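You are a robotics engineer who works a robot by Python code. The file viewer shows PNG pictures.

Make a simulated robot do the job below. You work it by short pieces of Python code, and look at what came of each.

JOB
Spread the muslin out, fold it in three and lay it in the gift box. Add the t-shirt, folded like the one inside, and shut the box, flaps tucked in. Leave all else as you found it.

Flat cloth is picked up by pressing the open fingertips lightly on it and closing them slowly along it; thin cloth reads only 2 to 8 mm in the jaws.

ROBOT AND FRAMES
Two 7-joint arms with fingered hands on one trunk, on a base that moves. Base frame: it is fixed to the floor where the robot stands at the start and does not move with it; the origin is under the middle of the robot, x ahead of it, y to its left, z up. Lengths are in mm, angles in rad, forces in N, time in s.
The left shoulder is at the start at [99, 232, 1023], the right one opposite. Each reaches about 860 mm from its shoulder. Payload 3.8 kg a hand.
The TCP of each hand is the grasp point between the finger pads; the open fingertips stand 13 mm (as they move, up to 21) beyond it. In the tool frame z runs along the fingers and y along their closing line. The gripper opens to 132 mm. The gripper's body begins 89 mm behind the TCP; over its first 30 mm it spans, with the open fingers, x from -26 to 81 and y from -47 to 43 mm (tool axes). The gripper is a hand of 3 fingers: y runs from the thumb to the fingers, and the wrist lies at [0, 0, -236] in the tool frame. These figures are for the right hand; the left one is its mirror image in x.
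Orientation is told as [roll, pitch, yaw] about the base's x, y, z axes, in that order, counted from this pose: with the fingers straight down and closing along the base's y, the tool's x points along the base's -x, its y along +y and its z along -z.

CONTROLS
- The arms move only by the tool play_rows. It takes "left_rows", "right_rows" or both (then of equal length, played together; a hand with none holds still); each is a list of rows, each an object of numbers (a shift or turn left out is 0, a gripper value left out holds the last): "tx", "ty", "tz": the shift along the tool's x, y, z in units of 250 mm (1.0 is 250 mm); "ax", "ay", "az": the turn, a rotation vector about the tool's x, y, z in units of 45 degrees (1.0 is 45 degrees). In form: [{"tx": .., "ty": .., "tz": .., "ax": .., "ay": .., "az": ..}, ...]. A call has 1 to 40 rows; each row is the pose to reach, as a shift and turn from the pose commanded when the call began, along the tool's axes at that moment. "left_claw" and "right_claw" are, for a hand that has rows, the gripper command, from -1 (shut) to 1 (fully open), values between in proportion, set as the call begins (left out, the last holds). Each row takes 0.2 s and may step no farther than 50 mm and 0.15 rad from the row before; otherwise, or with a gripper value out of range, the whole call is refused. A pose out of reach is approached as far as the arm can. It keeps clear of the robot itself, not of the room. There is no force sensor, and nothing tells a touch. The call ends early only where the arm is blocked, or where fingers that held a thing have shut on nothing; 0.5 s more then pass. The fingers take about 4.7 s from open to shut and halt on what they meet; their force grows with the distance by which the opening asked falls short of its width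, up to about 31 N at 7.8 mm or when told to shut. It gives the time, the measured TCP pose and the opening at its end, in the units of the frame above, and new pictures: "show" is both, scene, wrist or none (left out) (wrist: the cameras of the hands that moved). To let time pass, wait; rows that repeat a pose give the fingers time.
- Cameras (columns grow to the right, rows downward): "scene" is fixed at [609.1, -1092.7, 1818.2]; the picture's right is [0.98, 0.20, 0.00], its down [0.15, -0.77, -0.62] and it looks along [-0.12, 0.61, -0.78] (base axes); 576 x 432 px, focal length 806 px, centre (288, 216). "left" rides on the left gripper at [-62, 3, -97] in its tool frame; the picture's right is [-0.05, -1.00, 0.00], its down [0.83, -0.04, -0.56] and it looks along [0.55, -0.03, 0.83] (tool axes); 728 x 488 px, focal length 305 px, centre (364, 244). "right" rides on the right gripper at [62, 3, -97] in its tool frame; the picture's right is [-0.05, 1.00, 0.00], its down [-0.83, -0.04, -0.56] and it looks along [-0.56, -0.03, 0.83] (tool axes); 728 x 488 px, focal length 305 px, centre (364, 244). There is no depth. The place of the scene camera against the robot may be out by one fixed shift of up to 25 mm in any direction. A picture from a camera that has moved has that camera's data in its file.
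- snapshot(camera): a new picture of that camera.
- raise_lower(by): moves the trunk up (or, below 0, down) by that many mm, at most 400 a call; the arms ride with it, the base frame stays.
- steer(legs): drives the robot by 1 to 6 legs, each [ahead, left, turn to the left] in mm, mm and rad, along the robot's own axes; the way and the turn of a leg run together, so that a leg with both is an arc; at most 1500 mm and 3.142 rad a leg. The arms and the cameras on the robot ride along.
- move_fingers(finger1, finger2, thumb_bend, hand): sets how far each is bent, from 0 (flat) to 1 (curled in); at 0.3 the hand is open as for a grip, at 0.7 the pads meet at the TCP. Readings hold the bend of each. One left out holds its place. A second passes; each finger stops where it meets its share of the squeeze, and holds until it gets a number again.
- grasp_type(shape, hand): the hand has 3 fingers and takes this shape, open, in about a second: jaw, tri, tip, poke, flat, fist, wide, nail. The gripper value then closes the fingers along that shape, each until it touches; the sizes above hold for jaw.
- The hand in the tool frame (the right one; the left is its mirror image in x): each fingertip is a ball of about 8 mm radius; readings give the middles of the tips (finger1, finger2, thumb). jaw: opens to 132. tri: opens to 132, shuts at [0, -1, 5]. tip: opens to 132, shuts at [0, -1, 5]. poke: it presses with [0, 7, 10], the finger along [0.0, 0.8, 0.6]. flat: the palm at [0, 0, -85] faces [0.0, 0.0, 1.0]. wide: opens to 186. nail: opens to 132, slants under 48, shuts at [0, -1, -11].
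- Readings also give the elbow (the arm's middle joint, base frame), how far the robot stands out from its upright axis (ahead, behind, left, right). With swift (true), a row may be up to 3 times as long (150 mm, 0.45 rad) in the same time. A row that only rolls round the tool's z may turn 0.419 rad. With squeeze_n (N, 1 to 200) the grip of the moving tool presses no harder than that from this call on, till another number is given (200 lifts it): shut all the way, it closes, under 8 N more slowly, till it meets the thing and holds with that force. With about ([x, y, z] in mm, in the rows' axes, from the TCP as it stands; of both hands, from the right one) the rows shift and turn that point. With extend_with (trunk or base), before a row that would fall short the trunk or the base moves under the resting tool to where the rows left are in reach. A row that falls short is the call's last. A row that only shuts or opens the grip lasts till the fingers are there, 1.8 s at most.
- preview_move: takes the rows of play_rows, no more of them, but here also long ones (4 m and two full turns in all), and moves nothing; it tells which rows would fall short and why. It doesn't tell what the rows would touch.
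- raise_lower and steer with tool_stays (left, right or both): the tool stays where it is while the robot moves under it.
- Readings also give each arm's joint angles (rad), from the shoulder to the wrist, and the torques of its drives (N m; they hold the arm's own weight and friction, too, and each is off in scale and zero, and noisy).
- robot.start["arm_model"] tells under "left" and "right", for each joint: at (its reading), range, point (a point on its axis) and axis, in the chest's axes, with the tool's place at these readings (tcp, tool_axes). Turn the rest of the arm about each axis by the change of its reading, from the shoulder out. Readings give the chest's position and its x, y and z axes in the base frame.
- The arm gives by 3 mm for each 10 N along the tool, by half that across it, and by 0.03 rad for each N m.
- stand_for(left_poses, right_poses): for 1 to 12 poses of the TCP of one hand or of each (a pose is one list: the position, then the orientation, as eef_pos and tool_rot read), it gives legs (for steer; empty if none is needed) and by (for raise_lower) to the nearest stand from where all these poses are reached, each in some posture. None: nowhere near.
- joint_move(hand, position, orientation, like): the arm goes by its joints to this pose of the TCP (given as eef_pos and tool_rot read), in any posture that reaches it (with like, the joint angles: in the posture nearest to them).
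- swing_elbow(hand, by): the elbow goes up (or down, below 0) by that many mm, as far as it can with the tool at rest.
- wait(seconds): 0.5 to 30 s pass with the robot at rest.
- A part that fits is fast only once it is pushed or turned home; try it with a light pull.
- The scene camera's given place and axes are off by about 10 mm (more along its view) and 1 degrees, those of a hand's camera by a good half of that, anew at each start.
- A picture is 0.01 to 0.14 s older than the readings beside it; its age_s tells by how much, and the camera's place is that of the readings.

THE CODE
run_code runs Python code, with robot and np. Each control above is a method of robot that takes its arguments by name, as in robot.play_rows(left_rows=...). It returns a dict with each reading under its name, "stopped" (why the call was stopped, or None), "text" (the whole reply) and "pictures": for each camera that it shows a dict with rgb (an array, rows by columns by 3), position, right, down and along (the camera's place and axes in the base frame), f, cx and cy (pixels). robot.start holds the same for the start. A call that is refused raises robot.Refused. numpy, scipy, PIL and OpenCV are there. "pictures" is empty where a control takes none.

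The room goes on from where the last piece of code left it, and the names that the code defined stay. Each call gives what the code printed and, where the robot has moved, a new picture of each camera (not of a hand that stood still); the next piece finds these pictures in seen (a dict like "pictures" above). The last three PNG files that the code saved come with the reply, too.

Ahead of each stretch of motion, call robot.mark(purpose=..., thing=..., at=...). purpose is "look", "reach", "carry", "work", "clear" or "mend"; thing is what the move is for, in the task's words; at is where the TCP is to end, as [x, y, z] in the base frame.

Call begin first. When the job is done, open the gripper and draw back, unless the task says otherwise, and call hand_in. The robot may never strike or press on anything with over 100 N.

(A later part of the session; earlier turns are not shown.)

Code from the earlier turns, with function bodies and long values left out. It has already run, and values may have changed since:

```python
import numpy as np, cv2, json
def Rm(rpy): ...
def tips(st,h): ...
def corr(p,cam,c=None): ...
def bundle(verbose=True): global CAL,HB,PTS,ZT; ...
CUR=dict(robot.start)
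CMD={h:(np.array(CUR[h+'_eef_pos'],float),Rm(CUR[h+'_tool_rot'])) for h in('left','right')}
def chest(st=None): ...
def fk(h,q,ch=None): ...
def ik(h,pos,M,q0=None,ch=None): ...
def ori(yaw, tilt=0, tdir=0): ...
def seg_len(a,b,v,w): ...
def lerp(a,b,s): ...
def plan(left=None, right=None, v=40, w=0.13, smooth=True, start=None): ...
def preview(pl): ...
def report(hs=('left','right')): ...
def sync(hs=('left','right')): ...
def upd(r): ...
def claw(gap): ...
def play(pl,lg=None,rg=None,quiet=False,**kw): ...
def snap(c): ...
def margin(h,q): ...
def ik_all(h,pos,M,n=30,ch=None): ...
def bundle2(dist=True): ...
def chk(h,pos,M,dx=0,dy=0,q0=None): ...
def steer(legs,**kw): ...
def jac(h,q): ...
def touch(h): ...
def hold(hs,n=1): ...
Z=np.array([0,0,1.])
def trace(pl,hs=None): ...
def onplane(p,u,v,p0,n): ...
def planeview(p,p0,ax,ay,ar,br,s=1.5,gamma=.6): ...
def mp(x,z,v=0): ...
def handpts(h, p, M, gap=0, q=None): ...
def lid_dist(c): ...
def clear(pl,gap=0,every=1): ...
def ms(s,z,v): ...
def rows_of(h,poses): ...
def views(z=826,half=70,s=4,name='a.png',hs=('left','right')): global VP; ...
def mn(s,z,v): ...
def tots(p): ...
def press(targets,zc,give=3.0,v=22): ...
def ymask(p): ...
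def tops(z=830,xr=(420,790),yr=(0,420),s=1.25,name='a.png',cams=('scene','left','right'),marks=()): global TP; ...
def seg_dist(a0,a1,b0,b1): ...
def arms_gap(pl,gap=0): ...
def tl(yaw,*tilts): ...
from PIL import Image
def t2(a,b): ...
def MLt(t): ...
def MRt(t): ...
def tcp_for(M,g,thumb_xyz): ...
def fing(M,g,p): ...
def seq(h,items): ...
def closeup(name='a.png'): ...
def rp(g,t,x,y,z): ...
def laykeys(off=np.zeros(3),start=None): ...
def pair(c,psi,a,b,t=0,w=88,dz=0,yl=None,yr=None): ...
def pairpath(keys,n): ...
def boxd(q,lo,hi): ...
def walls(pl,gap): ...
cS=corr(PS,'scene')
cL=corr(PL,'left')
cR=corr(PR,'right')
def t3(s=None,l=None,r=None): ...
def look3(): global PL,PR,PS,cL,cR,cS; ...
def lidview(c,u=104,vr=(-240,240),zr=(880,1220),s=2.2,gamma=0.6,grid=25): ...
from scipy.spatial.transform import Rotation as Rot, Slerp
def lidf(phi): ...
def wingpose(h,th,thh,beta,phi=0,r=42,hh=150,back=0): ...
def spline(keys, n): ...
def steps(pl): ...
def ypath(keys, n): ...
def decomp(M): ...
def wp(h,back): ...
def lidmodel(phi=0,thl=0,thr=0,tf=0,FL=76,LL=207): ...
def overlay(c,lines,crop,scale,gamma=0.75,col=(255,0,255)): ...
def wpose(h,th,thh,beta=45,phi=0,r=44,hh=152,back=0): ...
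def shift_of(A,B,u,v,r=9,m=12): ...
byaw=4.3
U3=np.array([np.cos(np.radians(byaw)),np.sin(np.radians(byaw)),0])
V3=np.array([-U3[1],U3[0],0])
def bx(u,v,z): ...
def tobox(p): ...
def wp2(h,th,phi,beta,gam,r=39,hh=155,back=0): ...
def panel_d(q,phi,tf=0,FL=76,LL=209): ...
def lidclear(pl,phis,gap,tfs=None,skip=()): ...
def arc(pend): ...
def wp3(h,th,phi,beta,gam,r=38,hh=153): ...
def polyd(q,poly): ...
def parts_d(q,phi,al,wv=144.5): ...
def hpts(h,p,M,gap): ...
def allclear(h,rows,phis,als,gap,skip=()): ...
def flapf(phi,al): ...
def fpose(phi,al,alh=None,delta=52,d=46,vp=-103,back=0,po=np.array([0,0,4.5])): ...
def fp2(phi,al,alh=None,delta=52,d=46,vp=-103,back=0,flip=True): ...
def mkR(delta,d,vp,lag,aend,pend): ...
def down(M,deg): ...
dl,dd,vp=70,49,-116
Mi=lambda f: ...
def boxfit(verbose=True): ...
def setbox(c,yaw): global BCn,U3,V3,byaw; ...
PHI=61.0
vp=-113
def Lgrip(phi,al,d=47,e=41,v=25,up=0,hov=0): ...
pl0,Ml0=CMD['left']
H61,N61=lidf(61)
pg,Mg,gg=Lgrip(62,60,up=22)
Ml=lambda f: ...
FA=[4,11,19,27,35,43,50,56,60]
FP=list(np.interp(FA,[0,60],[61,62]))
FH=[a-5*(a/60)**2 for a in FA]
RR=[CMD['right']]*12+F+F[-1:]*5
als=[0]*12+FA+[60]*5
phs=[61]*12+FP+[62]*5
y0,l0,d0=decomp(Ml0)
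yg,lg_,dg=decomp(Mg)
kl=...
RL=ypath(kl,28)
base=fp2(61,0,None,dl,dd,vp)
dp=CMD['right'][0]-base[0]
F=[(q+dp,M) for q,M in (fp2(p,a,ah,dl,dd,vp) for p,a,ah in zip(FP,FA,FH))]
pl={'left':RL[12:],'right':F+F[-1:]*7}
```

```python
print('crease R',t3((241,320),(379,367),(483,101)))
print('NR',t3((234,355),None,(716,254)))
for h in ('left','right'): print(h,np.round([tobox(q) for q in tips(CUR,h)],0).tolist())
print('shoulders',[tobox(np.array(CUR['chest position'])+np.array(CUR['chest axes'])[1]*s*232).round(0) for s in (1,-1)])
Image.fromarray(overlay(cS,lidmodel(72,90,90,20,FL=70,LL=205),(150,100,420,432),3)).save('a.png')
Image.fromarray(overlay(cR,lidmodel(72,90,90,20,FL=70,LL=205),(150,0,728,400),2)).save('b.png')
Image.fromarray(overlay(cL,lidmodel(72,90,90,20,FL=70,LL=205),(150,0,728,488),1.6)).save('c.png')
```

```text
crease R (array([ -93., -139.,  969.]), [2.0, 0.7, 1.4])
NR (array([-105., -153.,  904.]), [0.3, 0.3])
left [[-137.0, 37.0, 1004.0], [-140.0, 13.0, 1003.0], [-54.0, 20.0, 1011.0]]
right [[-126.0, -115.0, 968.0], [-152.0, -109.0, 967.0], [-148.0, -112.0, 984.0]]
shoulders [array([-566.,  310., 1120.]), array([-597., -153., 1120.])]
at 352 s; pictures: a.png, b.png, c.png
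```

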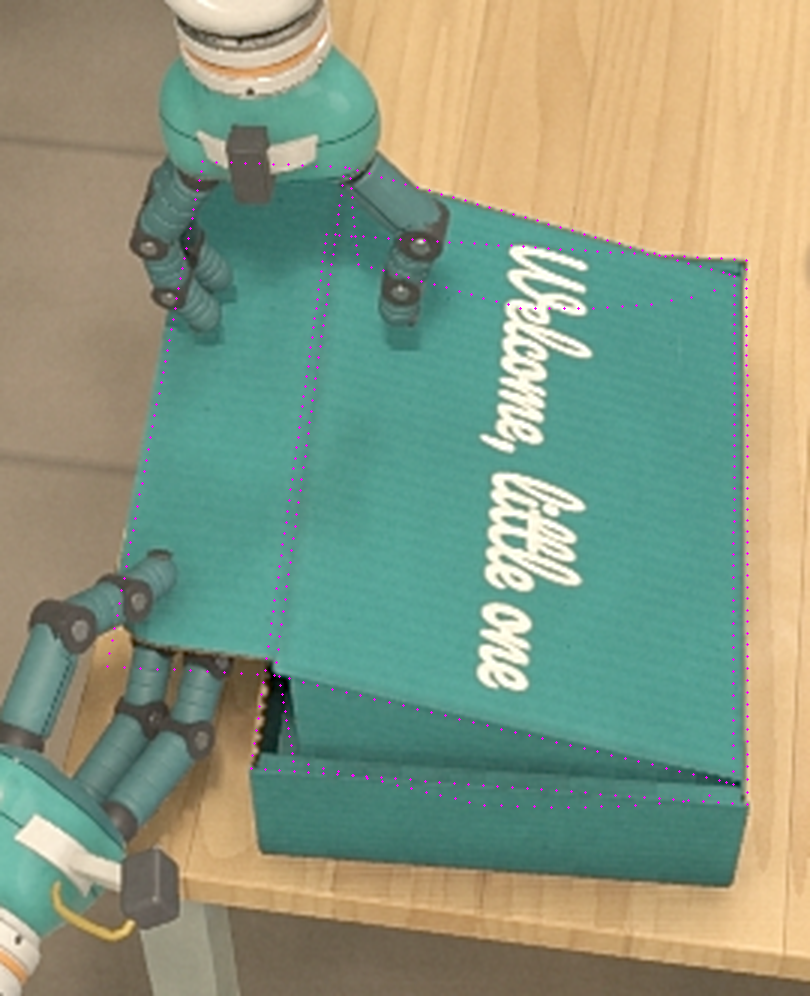

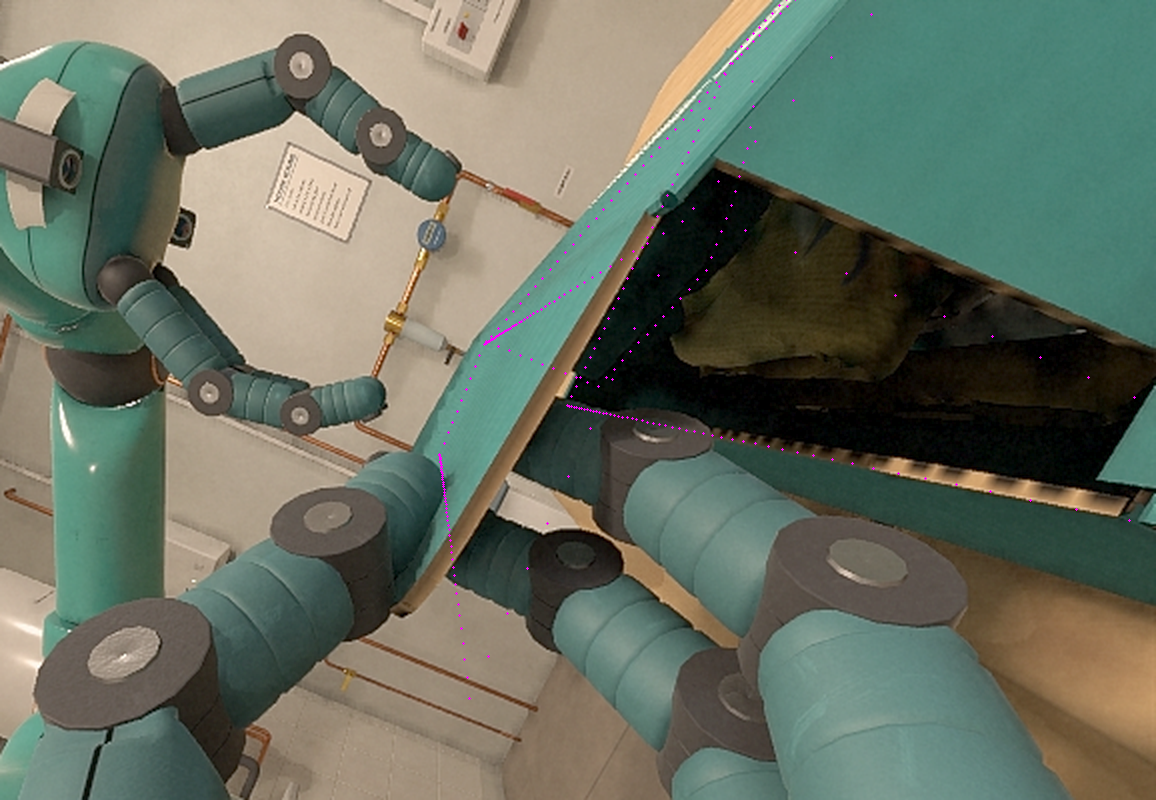

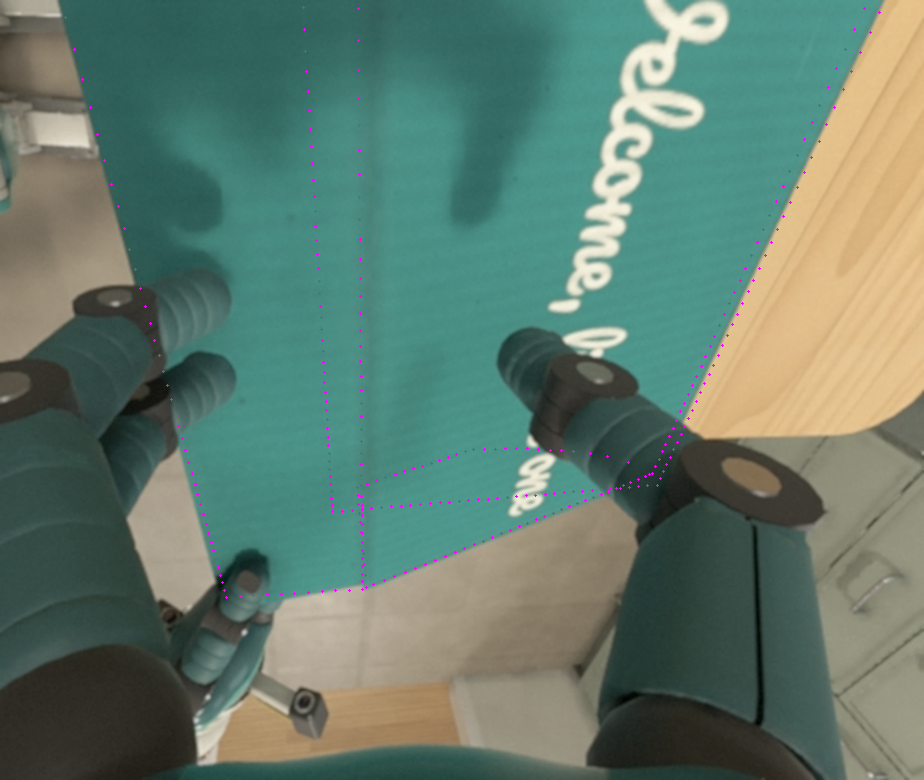

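```python
def Lp(phi,al,pitch,d=47,v=-5,gap=69,off=0):
    # left hand, two fingertips on the flap's outer face
    C,f,g=flapf(phi,al); Pf=C+d*f-(9.5+off)*g+v*V3
    M=ori(byaw+90,pitch,byaw); return Pf-M@np.array([0,gap/2+8,4.8]),M
def Rback(du=0,dz=0,pitch=26,vc=-58,gap=110):
    M=ori(byaw+180+5,pitch,byaw); tip=bx(119+du,vc-gap/2-8,893+dz)
    return tip-M@np.array([-12,gap/2+8,5]),M
pb,Mb=Rback(); print(tobox(pb).round(0),[tobox(pb+Mb@np.array(t)).round(0) for t in ((12,63,5),(-12,63,5),(0,-63.5,4))])
pr0,Mr0=CMD['right']; Sl=Slerp([0,1],Rot.from_matrix([Mr0,Mb])); Mr=lambda f: Sl([f]).as_matrix()[0]
print(np.degrees(Rot.from_matrix(Mr0.T@Mb).magnitude()))
keys=[(0,pr0,Mr0),(3,pr0,Mr0),(7,pr0-52*V3-10*U3+3*Z,Mr0),(12,bx(-95,-225,1005),Mr(0.35)),(18,bx(25,-160,1000),Mr(0.78)),(23,Rback(10,55)[0],Mb),(26,Rback(6,0)[0],Mb)]
RB=spline(keys,26)
pL,ML=Lp(71.5,11,0,off=1)
LB=spline([(0,*CMD['left']),(3,pL+3*Z,ML),(4,pL,ML),(26,pL,ML)],26)
def fore_gap(pl,gl,gr):
    q={h:np.array(CUR[h+'_joint angles']) for h in pl}; best=(1e9,)
    for i in range(len(pl['left'])):
        seg={};pts={}
        for h,g in (('left',gl),('right',gr)):
            p,M=pl[h][i]; q[h]=ik(h,p,M,q[h])[0]; pts[h]=handpts(h,p,M,g,q[h])
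        for a,(c1,r1) in enumerate(pts['left']):
            for b,(c2,r2) in enumerate(pts['right']):
                d=np.linalg.norm(np.array(c1)-np.array(c2))-r1-r2
                if d<best[0]: best=(round(d),i,a,b)
    print('arm gap',best,len(pts['left']))
pl={'left':LB,'right':RB}; steps(pl); r=preview(pl); allclear('right',RB[7:],71.5,11,[40]*3+[70]*5+[110]*11); allclear('left',LB,71.5,11,69); fore_gap(pl,69,110); trace({'right':RB})
```

```text
[123. -57. 900.] [array([ 140., -119.,  903.]), array([ 119., -121.,  893.]), array([119.,   6., 894.])]
91.99324006479151
left max step 16.2 0.032
right max step 39.6 0.115
{'left': 26, 'right': 26} every row is in reach
left fingertips at the last pose, as now bent (base frame): [[388.0, -446.0, 984.0], [390.0, -469.0, 984.0], [473.0, -447.0, 985.0]]
right fingertips at the last pose, as now bent (base frame): [[677.0, -487.0, 900.0], [653.0, -480.0, 892.0], [661.0, -465.0, 896.0]]
right {'lid': (6.0, 18, 11), 'flap': (39.7, 0, 5), 'wing': (13.1, 18, 6), 'wall': (0.4, 18, 11), 'table': (60.0, 18, 5)}
left {'lid': (18.6, 3, 10), 'flap': (0.8, 3, 0), 'wing': (124.9, 0, 5), 'wall': (78.6, 25, 5), 'table': (151.4, 25, 10)}
arm gap (16, 22, 18, 23) 30
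right 0 [ 397. -570.  973.] e0 [ 0.5   1.17 -0.36  1.86 -0.14  0.74 -2.32] elb [  81. -944.  974.] wr [ 338. -796.  936.]
right 4 [ 396. -591.  973.] e0 [ 0.46  1.19 -0.32  1.84 -0.12  0.8  -2.33] elb [  73. -950.  981.] wr [ 337. -817.  937.]
right 8 [ 410. -648.  987.] e0 [ 0.41  1.44 -0.24  1.82 -0.12  0.81 -2.24] elb [  65. -976. 1056.] wr [ 340. -873. 1001.]
right 12 [ 476. -667. 1005.] e0 [ 0.9   1.62 -0.56  1.76 -0.6   0.75 -1.75] elb [ 109. -967. 1132.] wr [ 387. -857. 1114.]
right 16 [ 552. -609. 1001.] e0 [ 1.53  1.34 -0.92  1.67 -1.45  1.02 -1.05] elb [ 215. -902. 1138.] wr [ 451. -723. 1182.]
right 20 [ 641. -509.  979.] e0 [ 1.85  0.81 -1.16  1.15 -1.77  1.24 -0.96] elb [ 311. -745. 1148.] wr [ 537. -553. 1187.]
right 24 [ 664. -476.  922.] e0 [ 1.87  0.57 -1.26  0.87 -1.86  1.22 -0.99] elb [ 322. -669. 1129.] wr [ 561. -489. 1134.]
right 25 [ 661. -477.  900.] e0 [ 1.84  0.57 -1.27  0.89 -1.88  1.19 -0.96] elb [ 322. -673. 1119.] wr [ 558. -489. 1113.]
at 352 s; pictures: scene
```

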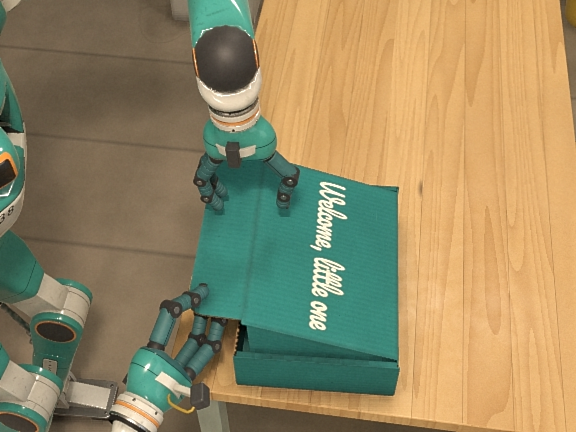

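```python
RY=lambda d: Rot.from_rotvec([0,np.radians(d),0]).as_matrix()
def Lp(phi,al,pitch,d=47,v=-5,gap=69,off=0,side=12):
    C,f,g=flapf(phi,al); Pf=C+d*f-(9.5+off)*g+v*V3
    M=ori(byaw+90,pitch,byaw)@RY(side); return Pf-M@np.array([0,gap/2+8,4.8]),M
keys=[(0,pr0,Mr0),(2,pr0-4*U3-2*V3,Mr0),(6,pr0-55*V3-16*U3+3*Z,Mr0),(11,bx(-95,-228,1005),Mr(0.35)),(17,bx(25,-160,1000),Mr(0.78)),(22,Rback(14,55)[0],Mb),(25,Rback(11,0)[0],Mb)]
RB=spline(keys,25)
pL,ML=Lp(71.5,11,4,off=3)
LB=spline([(0,*CMD['left']),(3,pL+2*Z,ML),(4,pL,ML),(25,pL,ML)],25)
pl={'left':LB,'right':RB}; steps(pl); r=preview(pl)
gp=[min(110,5.6*(i+1)) for i in range(25)]
allclear('right',RB[:8],71.5,11,gp[:8]); allclear('right',RB[8:],71.5,11,gp[8:]); allclear('left',LB,71.5,11,69); fore_gap(pl,69,110)
```

```text
left max step 15.1 0.072
right max step 40.3 0.115
{'left': 25, 'right': 25} every row is in reach
left fingertips at the last pose, as now bent (base frame): [[388.0, -446.0, 984.0], [391.0, -469.0, 989.0], [473.0, -447.0, 993.0]]
right fingertips at the last pose, as now bent (base frame): [[682.0, -487.0, 900.0], [658.0, -480.0, 892.0], [666.0, -464.0, 896.0]]
right {'lid': (25.8, 0, 22), 'flap': (-5.6, 0, 0), 'wing': (25.4, 0, 23), 'wall': (20.2, 0, 2), 'table': (62.9, 0, 19)}
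right {'lid': (10.6, 16, 29), 'flap': (68.9, 0, 10), 'wing': (16.7, 16, 26), 'wall': (5.2, 16, 11), 'table': (60.0, 16, 5)}
left {'lid': (26.1, 3, 10), 'flap': (0.4, 24, 5), 'wing': (113.1, 24, 20), 'wall': (77.9, 3, 5), 'table': (150.9, 24, 5)}
arm gap (45, 24, 16, 23) 30
at 352 s; pictures: scene
```

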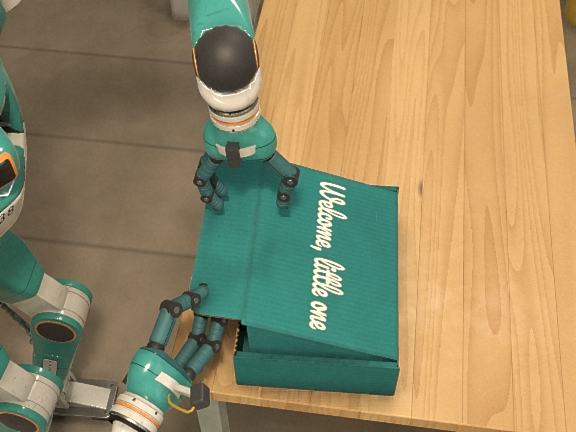

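```python
robot.mark(purpose="mend",thing="gift box",at=list(RB[-1][0].round(0)))
play({'left':LB[:22],'right':RB[:22]},rg=110)
look3(); setbox(*boxfit())
for h in ('left','right'): print(h,np.round([tobox(q) for q in tips(CUR,h)],0).tolist())
Image.fromarray(overlay(cS,lidmodel(71.5,90,90,11,FL=70,LL=205),(150,100,460,432),3)).save('a.png')
Image.fromarray(overlay(cR,lidmodel(71.5,90,90,11,FL=70,LL=205),(0,0,728,488),1.6)).save('b.png')
```

```text
left [ 430.4 -451.8  994.8] d [-0.4 -0.4  0.6] rot [-4.1 12.1 96.1] dr [-0.1 -0.  -0. ] gap 68.8 bend [0.49, 0.49, 0.49] q [ 2.1   0.68 -1.35  1.51 -1.35  1.37  1.34] elb [282.1, -133.9, 1212.0]
right [ 668.9 -476.8  956. ] d [-0.1 -1.   0.7] rot [   2.4   25.8 -167.5] dr [ 0.   0.1 -0. ] gap 110.6 bend [0.37, 0.37, 0.37] q [ 1.94  0.56 -1.27  0.8  -1.81  1.25 -1.04] elb [321.0, -660.0, 1150.9]
NR bot -0.5 6.75 0.98 [  1.9 -10.    0. ]
FR bot 0.75 -0.25 0.99 [0.9 0.6 0. ]
centre [ 520.8 -441.9  825. ] moved [-6.  -5.5] yaw 6.61
left [[-134.0, 10.0, 985.0], [-133.0, -12.0, 989.0], [-48.0, 1.0, 994.0]]
right [[162.0, -113.0, 959.0], [140.0, -116.0, 949.0], [139.0, 12.0, 951.0]]
at 357 s; pictures: scene, right, left, a.png, b.png
```

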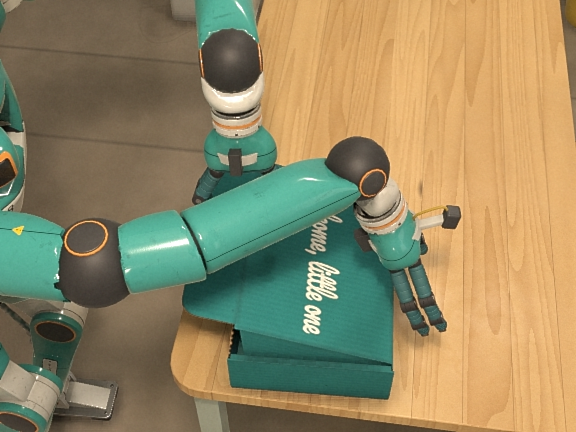

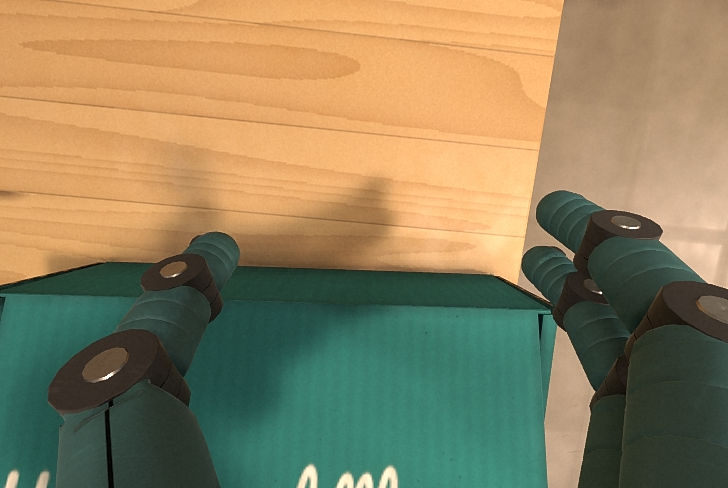

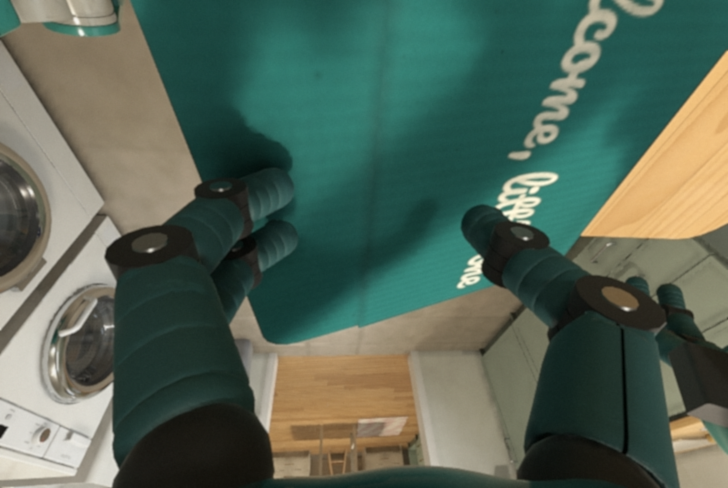

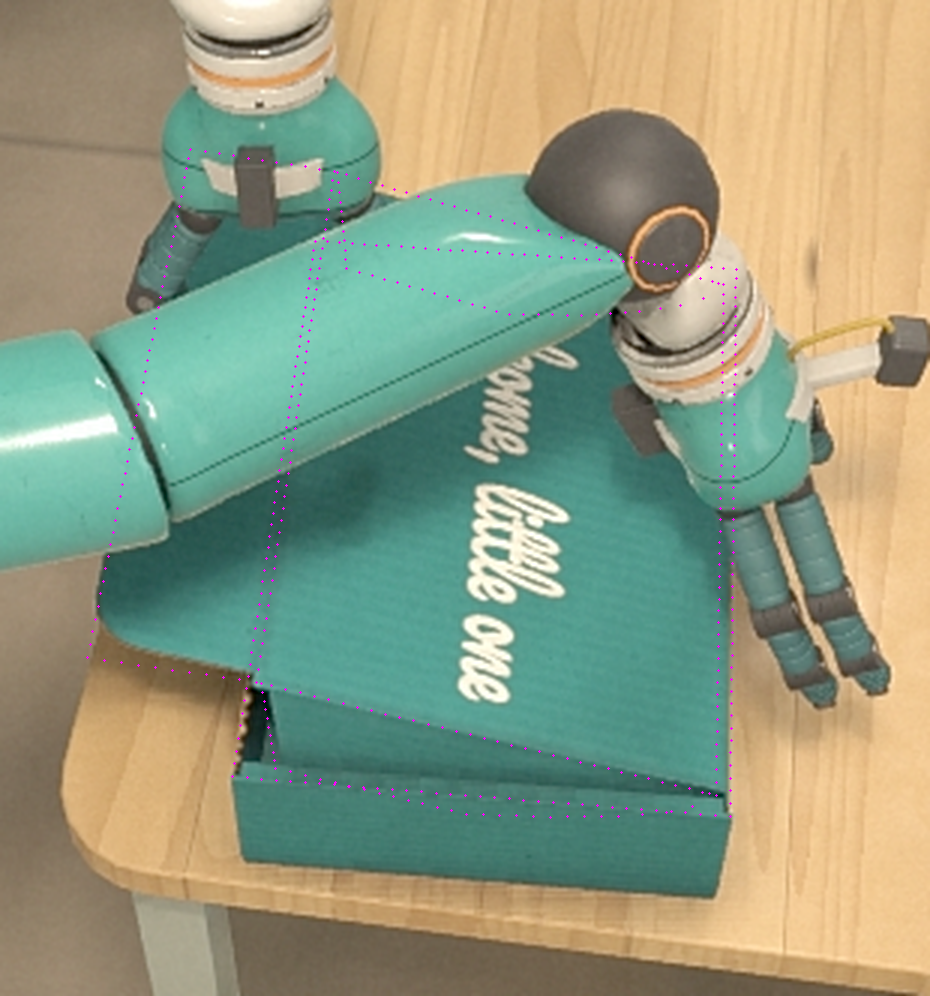

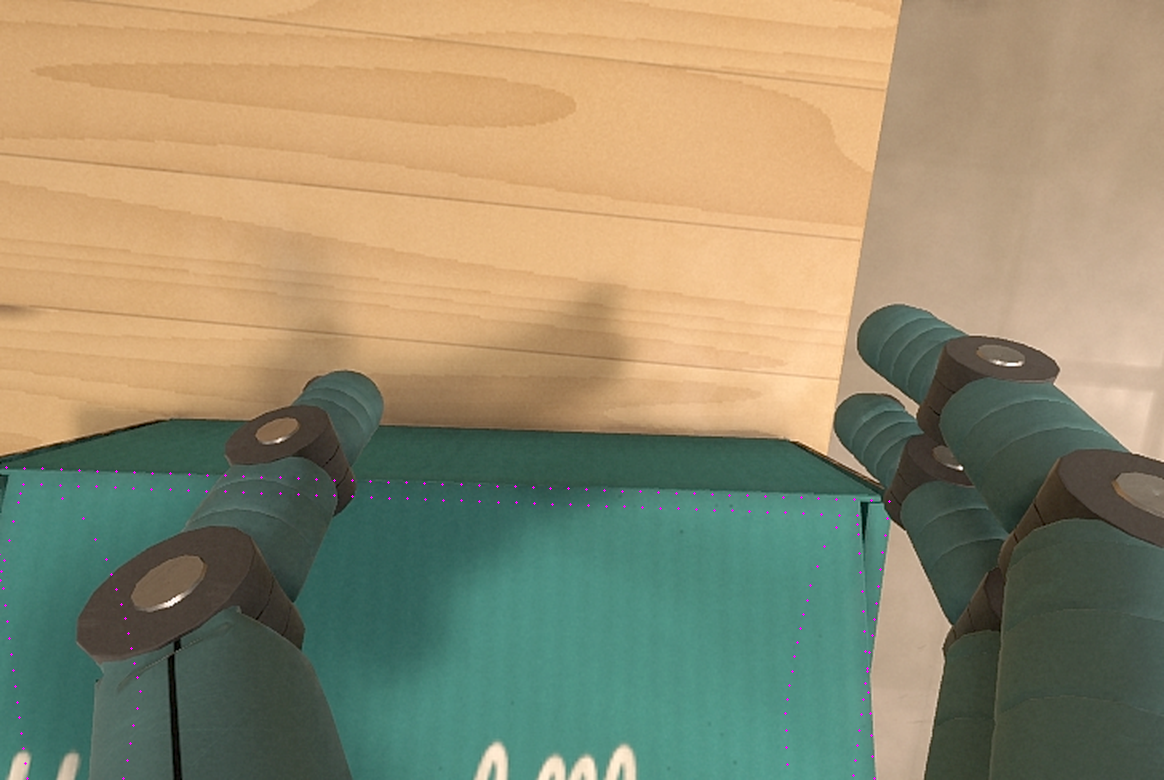

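```python
HU,HZ=102.5,903.5
RB2=spline([(0,*CMD['right']),(2,*Rback(9,22)),(4,*Rback(3.5,3))],4)
seqf=[(72.5,11,4),(76,13,6),(81,16,9),(86,21,13),(88.5,29,18),(89,38,23),(89,47,28),(88.5,56,33),(87.5,65,37),(86,73,40),(84,80,41),(81.5,85,41),(78.5,89,41)]
LF=[Lp(ph,a,pt,d=48,v=0,off=1.5 if a<30 else 0.5) for ph,a,pt in seqf]
pl={'left':[CMD['left']]*3+LF,'right':RB2+RB2[-1:]*12}; steps(pl); r=preview(pl); fore_gap(pl,69,110)
allclear('left',LF,[s[0] for s in seqf],[s[1] for s in seqf],69); allclear('right',RB2,72,11,110)
print([tobox(p+M@np.array([0,42.5,4.8])).round(0).tolist() for p,M in LF])
```

```text
left max step 23.7 0.087
right max step 20.2 0.003
{'left': 16, 'right': 16} every row is in reach
left fingertips at the last pose, as now bent (base frame): [[403.0, -444.0, 897.0], [403.0, -467.0, 902.0], [466.0, -448.0, 956.0]]
right fingertips at the last pose, as now bent (base frame): [[678.0, -544.0, 907.0], [656.0, -548.0, 896.0], [642.0, -421.0, 898.0]]
arm gap (48, 2, 16, 22) 30
left {'lid': (3.2, 5, 10), 'flap': (-2.1, 5, 5), 'wing': (75.4, 12, 20), 'wall': (1.8, 12, 5), 'table': (39.3, 8, 5)}
right {'lid': (2.7, 3, 11), 'flap': (127.8, 3, 18), 'wing': (10.1, 3, 6), 'wall': (-0.1, 3, 11), 'table': (63.0, 3, 5)}
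[[-139.0, -0.0, 982.0], [-144.0, -0.0, 965.0], [-149.0, 0.0, 941.0], [-151.0, 0.0, 914.0], [-150.0, 0.0, 896.0], [-147.0, -0.0, 886.0], [-143.0, -0.0, 879.0], [-138.0, 0.0, 876.0], [-133.0, 0.0, 874.0], [-129.0, 0.0, 877.0], [-124.0, 0.0, 882.0], [-121.0, 0.0, 889.0], [-119.0, 0.0, 900.0]]
at 357 s; pictures: scene
```

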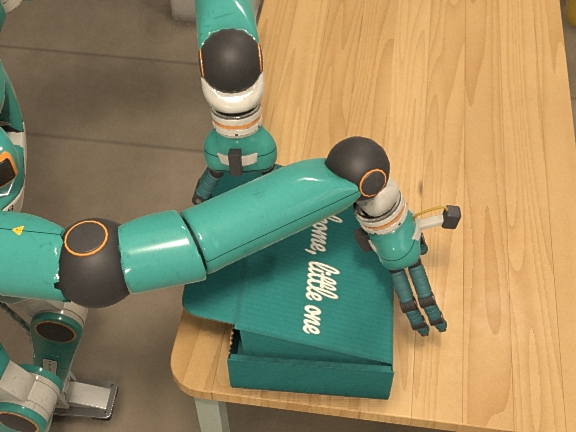

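```python
from scipy.optimize import brentq
def thumb_pitch(ph,a,hov,d=48,off=0.5):
    H,N=lidf(ph)
    def f(pt):
        p,M=Lp(ph,a,pt,d=d,v=0,off=off); t=p+M@np.array([0,-42.9,4.0]); return -(t-bx(HU,0,HZ))@N-9.5-hov
    return brentq(f,-30,70)
seqf=[(72.5,11,24),(76,12,17),(81,14,10),(86,19,5),(88.5,28,2),(89,38,1),(89,47,1),(88.5,56,1),(87.5,65,1),(86,73,2),(84,80,4),(81.5,85,7),(78.5,89,10)]
seqf=[(ph,a,thumb_pitch(ph,a,hv_)) for ph,a,hv_ in seqf]; print(np.round(seqf,1).tolist())
LF=[Lp(ph,a,pt,d=48,v=0,off=1.5 if a<30 else 0.5) for ph,a,pt in seqf]
pl={'left':[CMD['left']]*3+LF,'right':RB2+RB2[-1:]*12}; steps(pl)
robot.mark(purpose="work",thing="gift box front flap",at=list(LF[-1][0].round(0)))
play(pl)
look3(); setbox(*boxfit())
for h in ('left','right'): print(h,np.round([tobox(q) for q in tips(CUR,h)],0).tolist(),CUR[h+'_joint torques'])
Image.fromarray(overlay(cS,lidmodel(78.5,90,90,89,FL=70,LL=205),(150,100,460,432),3)).save('a.png')
Image.fromarray(overlay(cL,lidmodel(78.5,90,90,89,FL=70,LL=205),(0,0,728,488),1.6)).save('b.png')
```

```text
[[72.5, 11.0, 4.6], [76.0, 12.0, 3.7], [81.0, 14.0, 5.0], [86.0, 19.0, 9.5], [88.5, 28.0, 15.1], [89.0, 38.0, 20.6], [89.0, 47.0, 25.5], [88.5, 56.0, 29.5], [87.5, 65.0, 32.6], [86.0, 73.0, 35.1], [84.0, 80.0, 37.2], [81.5, 85.0, 39.0], [78.5, 89.0, 40.0]]
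left max step 23.3 0.099
right max step 20.2 0.003
left [ 427.8 -452.3  930.5] d [-4.5 -1.2 -0.1] rot [-40.1   9.4  88.8] dr [-0.2  0.5 -0.1] gap 66.9 bend [0.52, 0.49, 0.49] q [ 2.1   0.67 -1.61  2.02 -2.22  1.27  1.98] elb [284.0, -135.0, 1201.1]
right [ 653.6 -485.3  904.5] d [ 0.9 -1.2  1.2] rot [   2.4   26.1 -168.4] dr [ 0.1 -0.2 -0.6] gap 110.2 bend [0.37, 0.37, 0.37] q [ 1.85  0.62 -1.3   0.97 -1.87  1.19 -0.91] elb [321.2, -688.0, 1124.8]
NR bot 3.0 7.0 0.98 [ 6.6 -9.4  0. ]
FR bot 4.5 1.5 0.99 [ 6.2 -0.9  0. ]
centre [ 527.3 -442.1  825. ] moved [ 0.5 -5.7] yaw 6.04
left [[-126.0, 11.0, 900.0], [-131.0, -13.0, 902.0], [-64.0, 1.0, 955.0]] [12.62, 4.13, 3.7, -3.16, -1.22, 0.48, 0.15]
right [[140.0, -117.0, 908.0], [118.0, -120.0, 897.0], [117.0, 8.0, 899.0]] [12.85, 3.55, 4.62, 0.89, 0.45, 0.37, -0.2]
at 360 s; pictures: scene, right, left, a.png, b.png
```

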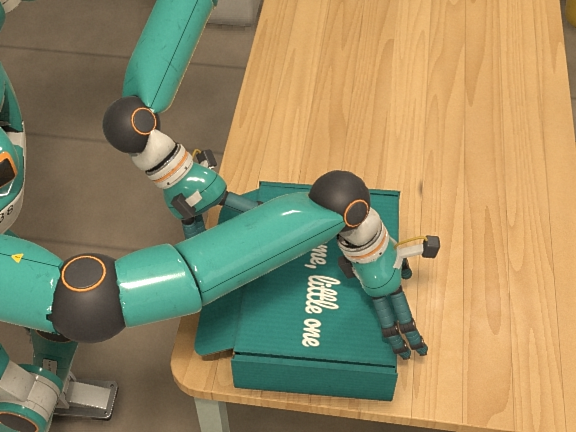

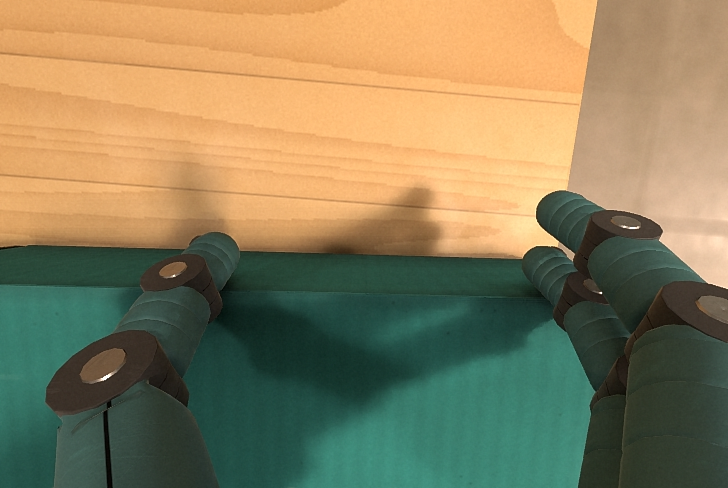

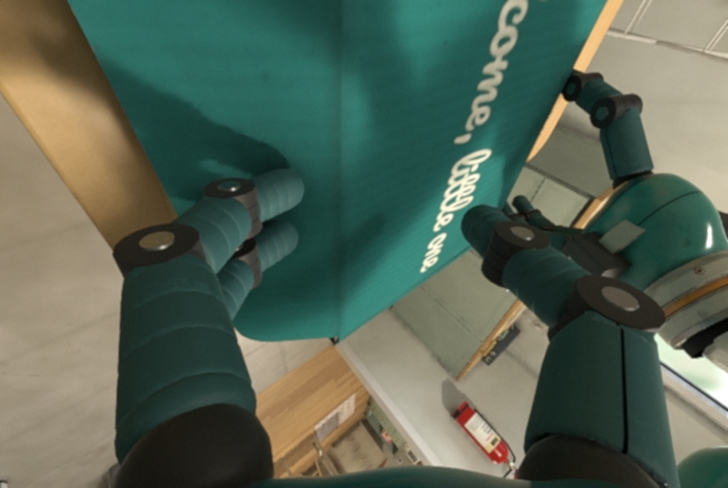

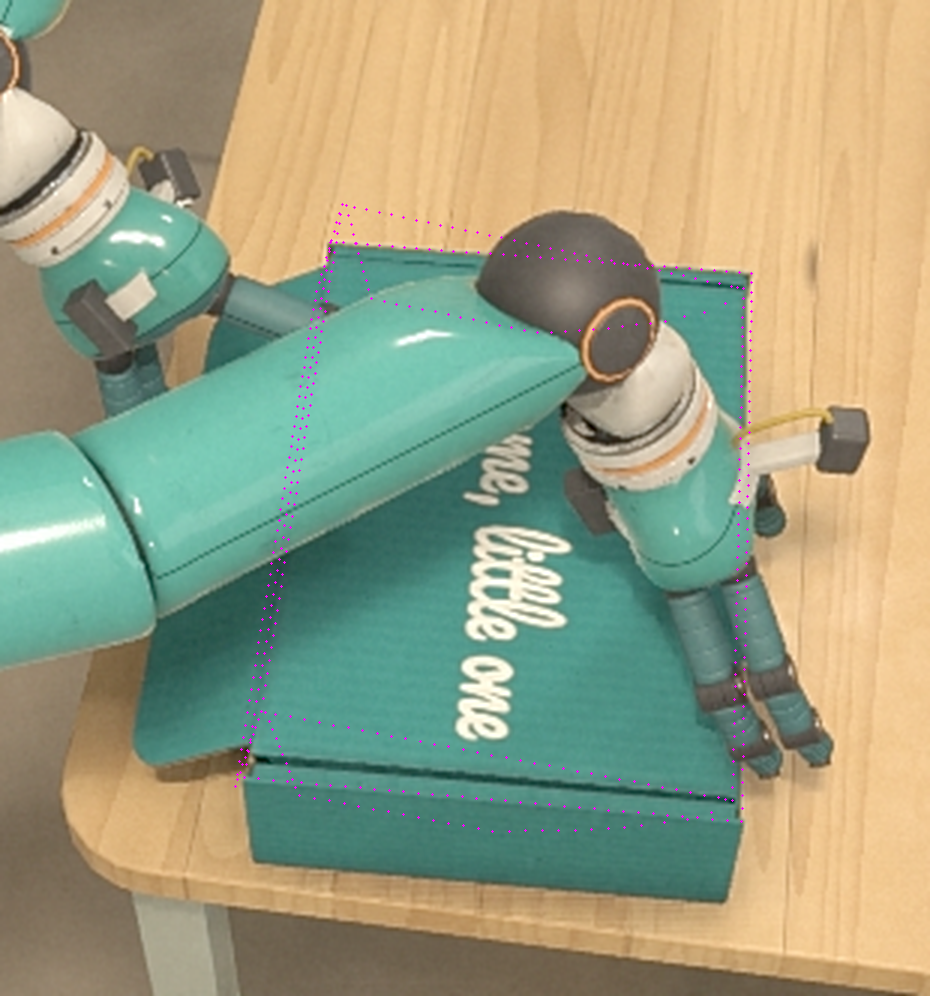

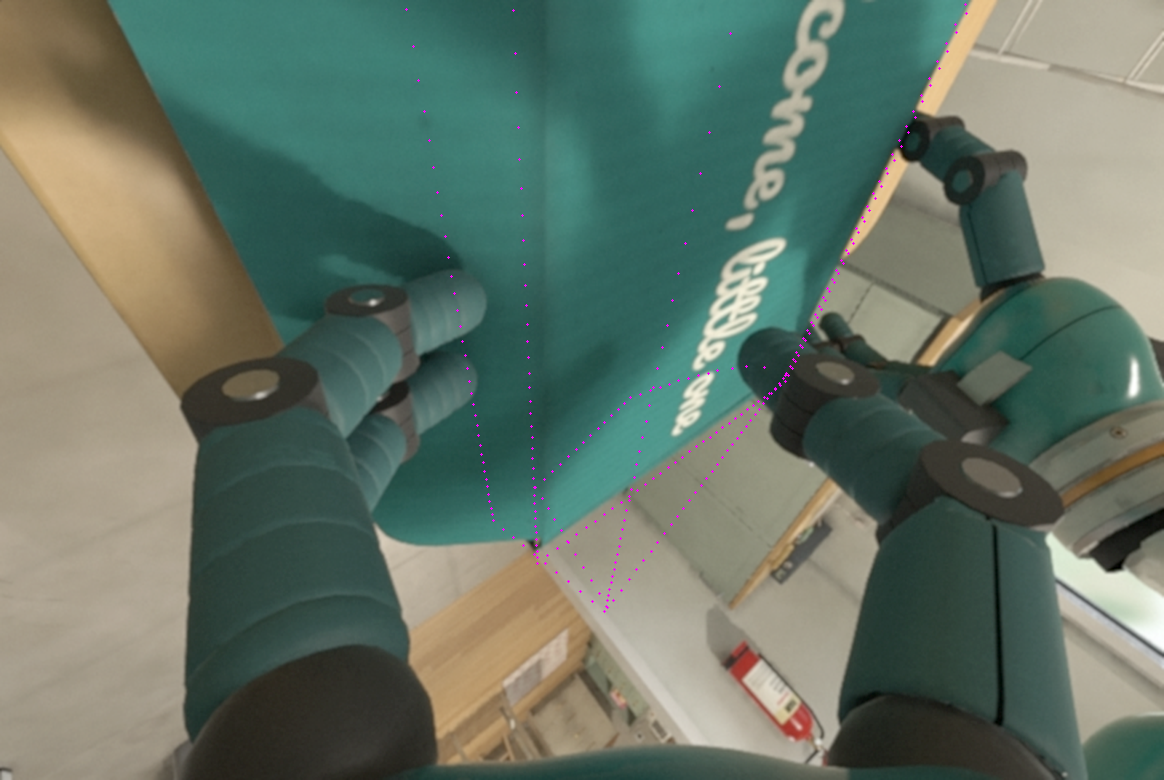

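```python
def Lt(u,z,pitch,v=5,gap=95,side=0):
    M=ori(byaw+90,pitch,byaw)@RY(side); return bx(u,v,z)-M@np.array([0,gap/2+8,4.8]),M
tq0=np.array(CUR['left_joint torques']); q0=np.array(CUR['left_joint angles']); tr0=np.array(CUR['right_joint torques'])
rows=[Lt(-130,906,40,0,72,11),Lt(-141,912,40,1,78,9),Lt(-160,910,41,2,83,6),Lt(-178,902,42,4,89,3),Lt(-188,890,42,5,95,0),Lt(-190,880,42,5,95,0)]
steps({'left':rows}); r=preview({'left':rows}); allclear('left',rows,89,20,95)
robot.mark(purpose="mend",thing="gift box front flap",at=list(rows[-1][0].round(0)))
play({'left':rows},lg=95)
look3(); setbox(*boxfit())
for h in ('left','right'): print(h,np.round([tobox(q) for q in tips(CUR,h)],0).tolist(),CUR[h+'_joint torques'],CUR[h+'_fingertips'])
Image.fromarray(overlay(cS,lidmodel(89,90,90,25,FL=70,LL=205),(150,100,460,432),3)).save('a.png')
Image.fromarray(overlay(cL,lidmodel(89,90,90,25,FL=70,LL=205),(0,0,728,488),1.6)).save('b.png')
```

```text
left max step 17.7 0.055
{'left': 6} every row is in reach
left fingertips at the last pose, as now bent (base frame): [[349.0, -444.0, 891.0], [349.0, -468.0, 889.0], [410.0, -450.0, 946.0]]
left {'lid': (27.8, 0, 5), 'flap': (-8.0, 0, 5), 'wing': (110.2, 0, 20), 'wall': (22.2, 0, 5), 'table': (46.9, 5, 5)}
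left [ 375.  -453.1  921.1] d [-0.7  0.1  0.4] rot [-42.3   0.1  96.1] dr [-0.1 -0.3  0. ] gap 95.7 bend [0.41, 0.41, 0.41] q [ 2.16  0.48 -1.64  2.05 -2.13  1.57  2.17] elb [288.0, -201.0, 1208.1]
NR bot 2.0 6.75 0.98 [ 5.2 -9.3  0. ]
FR bot 3.25 0.0 0.99 [4.3 0.9 0. ]
centre [ 524.4 -441.3  825. ] moved [-2.4 -4.9] yaw 6.51
left [[-188.0, 18.0, 879.0], [-187.0, -7.0, 881.0], [-105.0, 5.0, 956.0]] [11.85, 3.41, 3.78, -1.34, -0.23, 0.13, 0.26] [[-12.4, 56.2, 5.5], [12.2, 55.1, 4.8], [0.0, -57.1, 4.3]]
right [[141.0, -119.0, 907.0], [118.0, -121.0, 897.0], [119.0, 7.0, 899.0]] [13.16, 4.54, 4.49, -0.34, -0.23, -0.04, -0.04] [[12.7, 62.6, 5.1], [-12.0, 63.2, 5.1], [-0.1, -64.2, 3.1]]
at 362 s; pictures: scene, left, a.png, b.png
```

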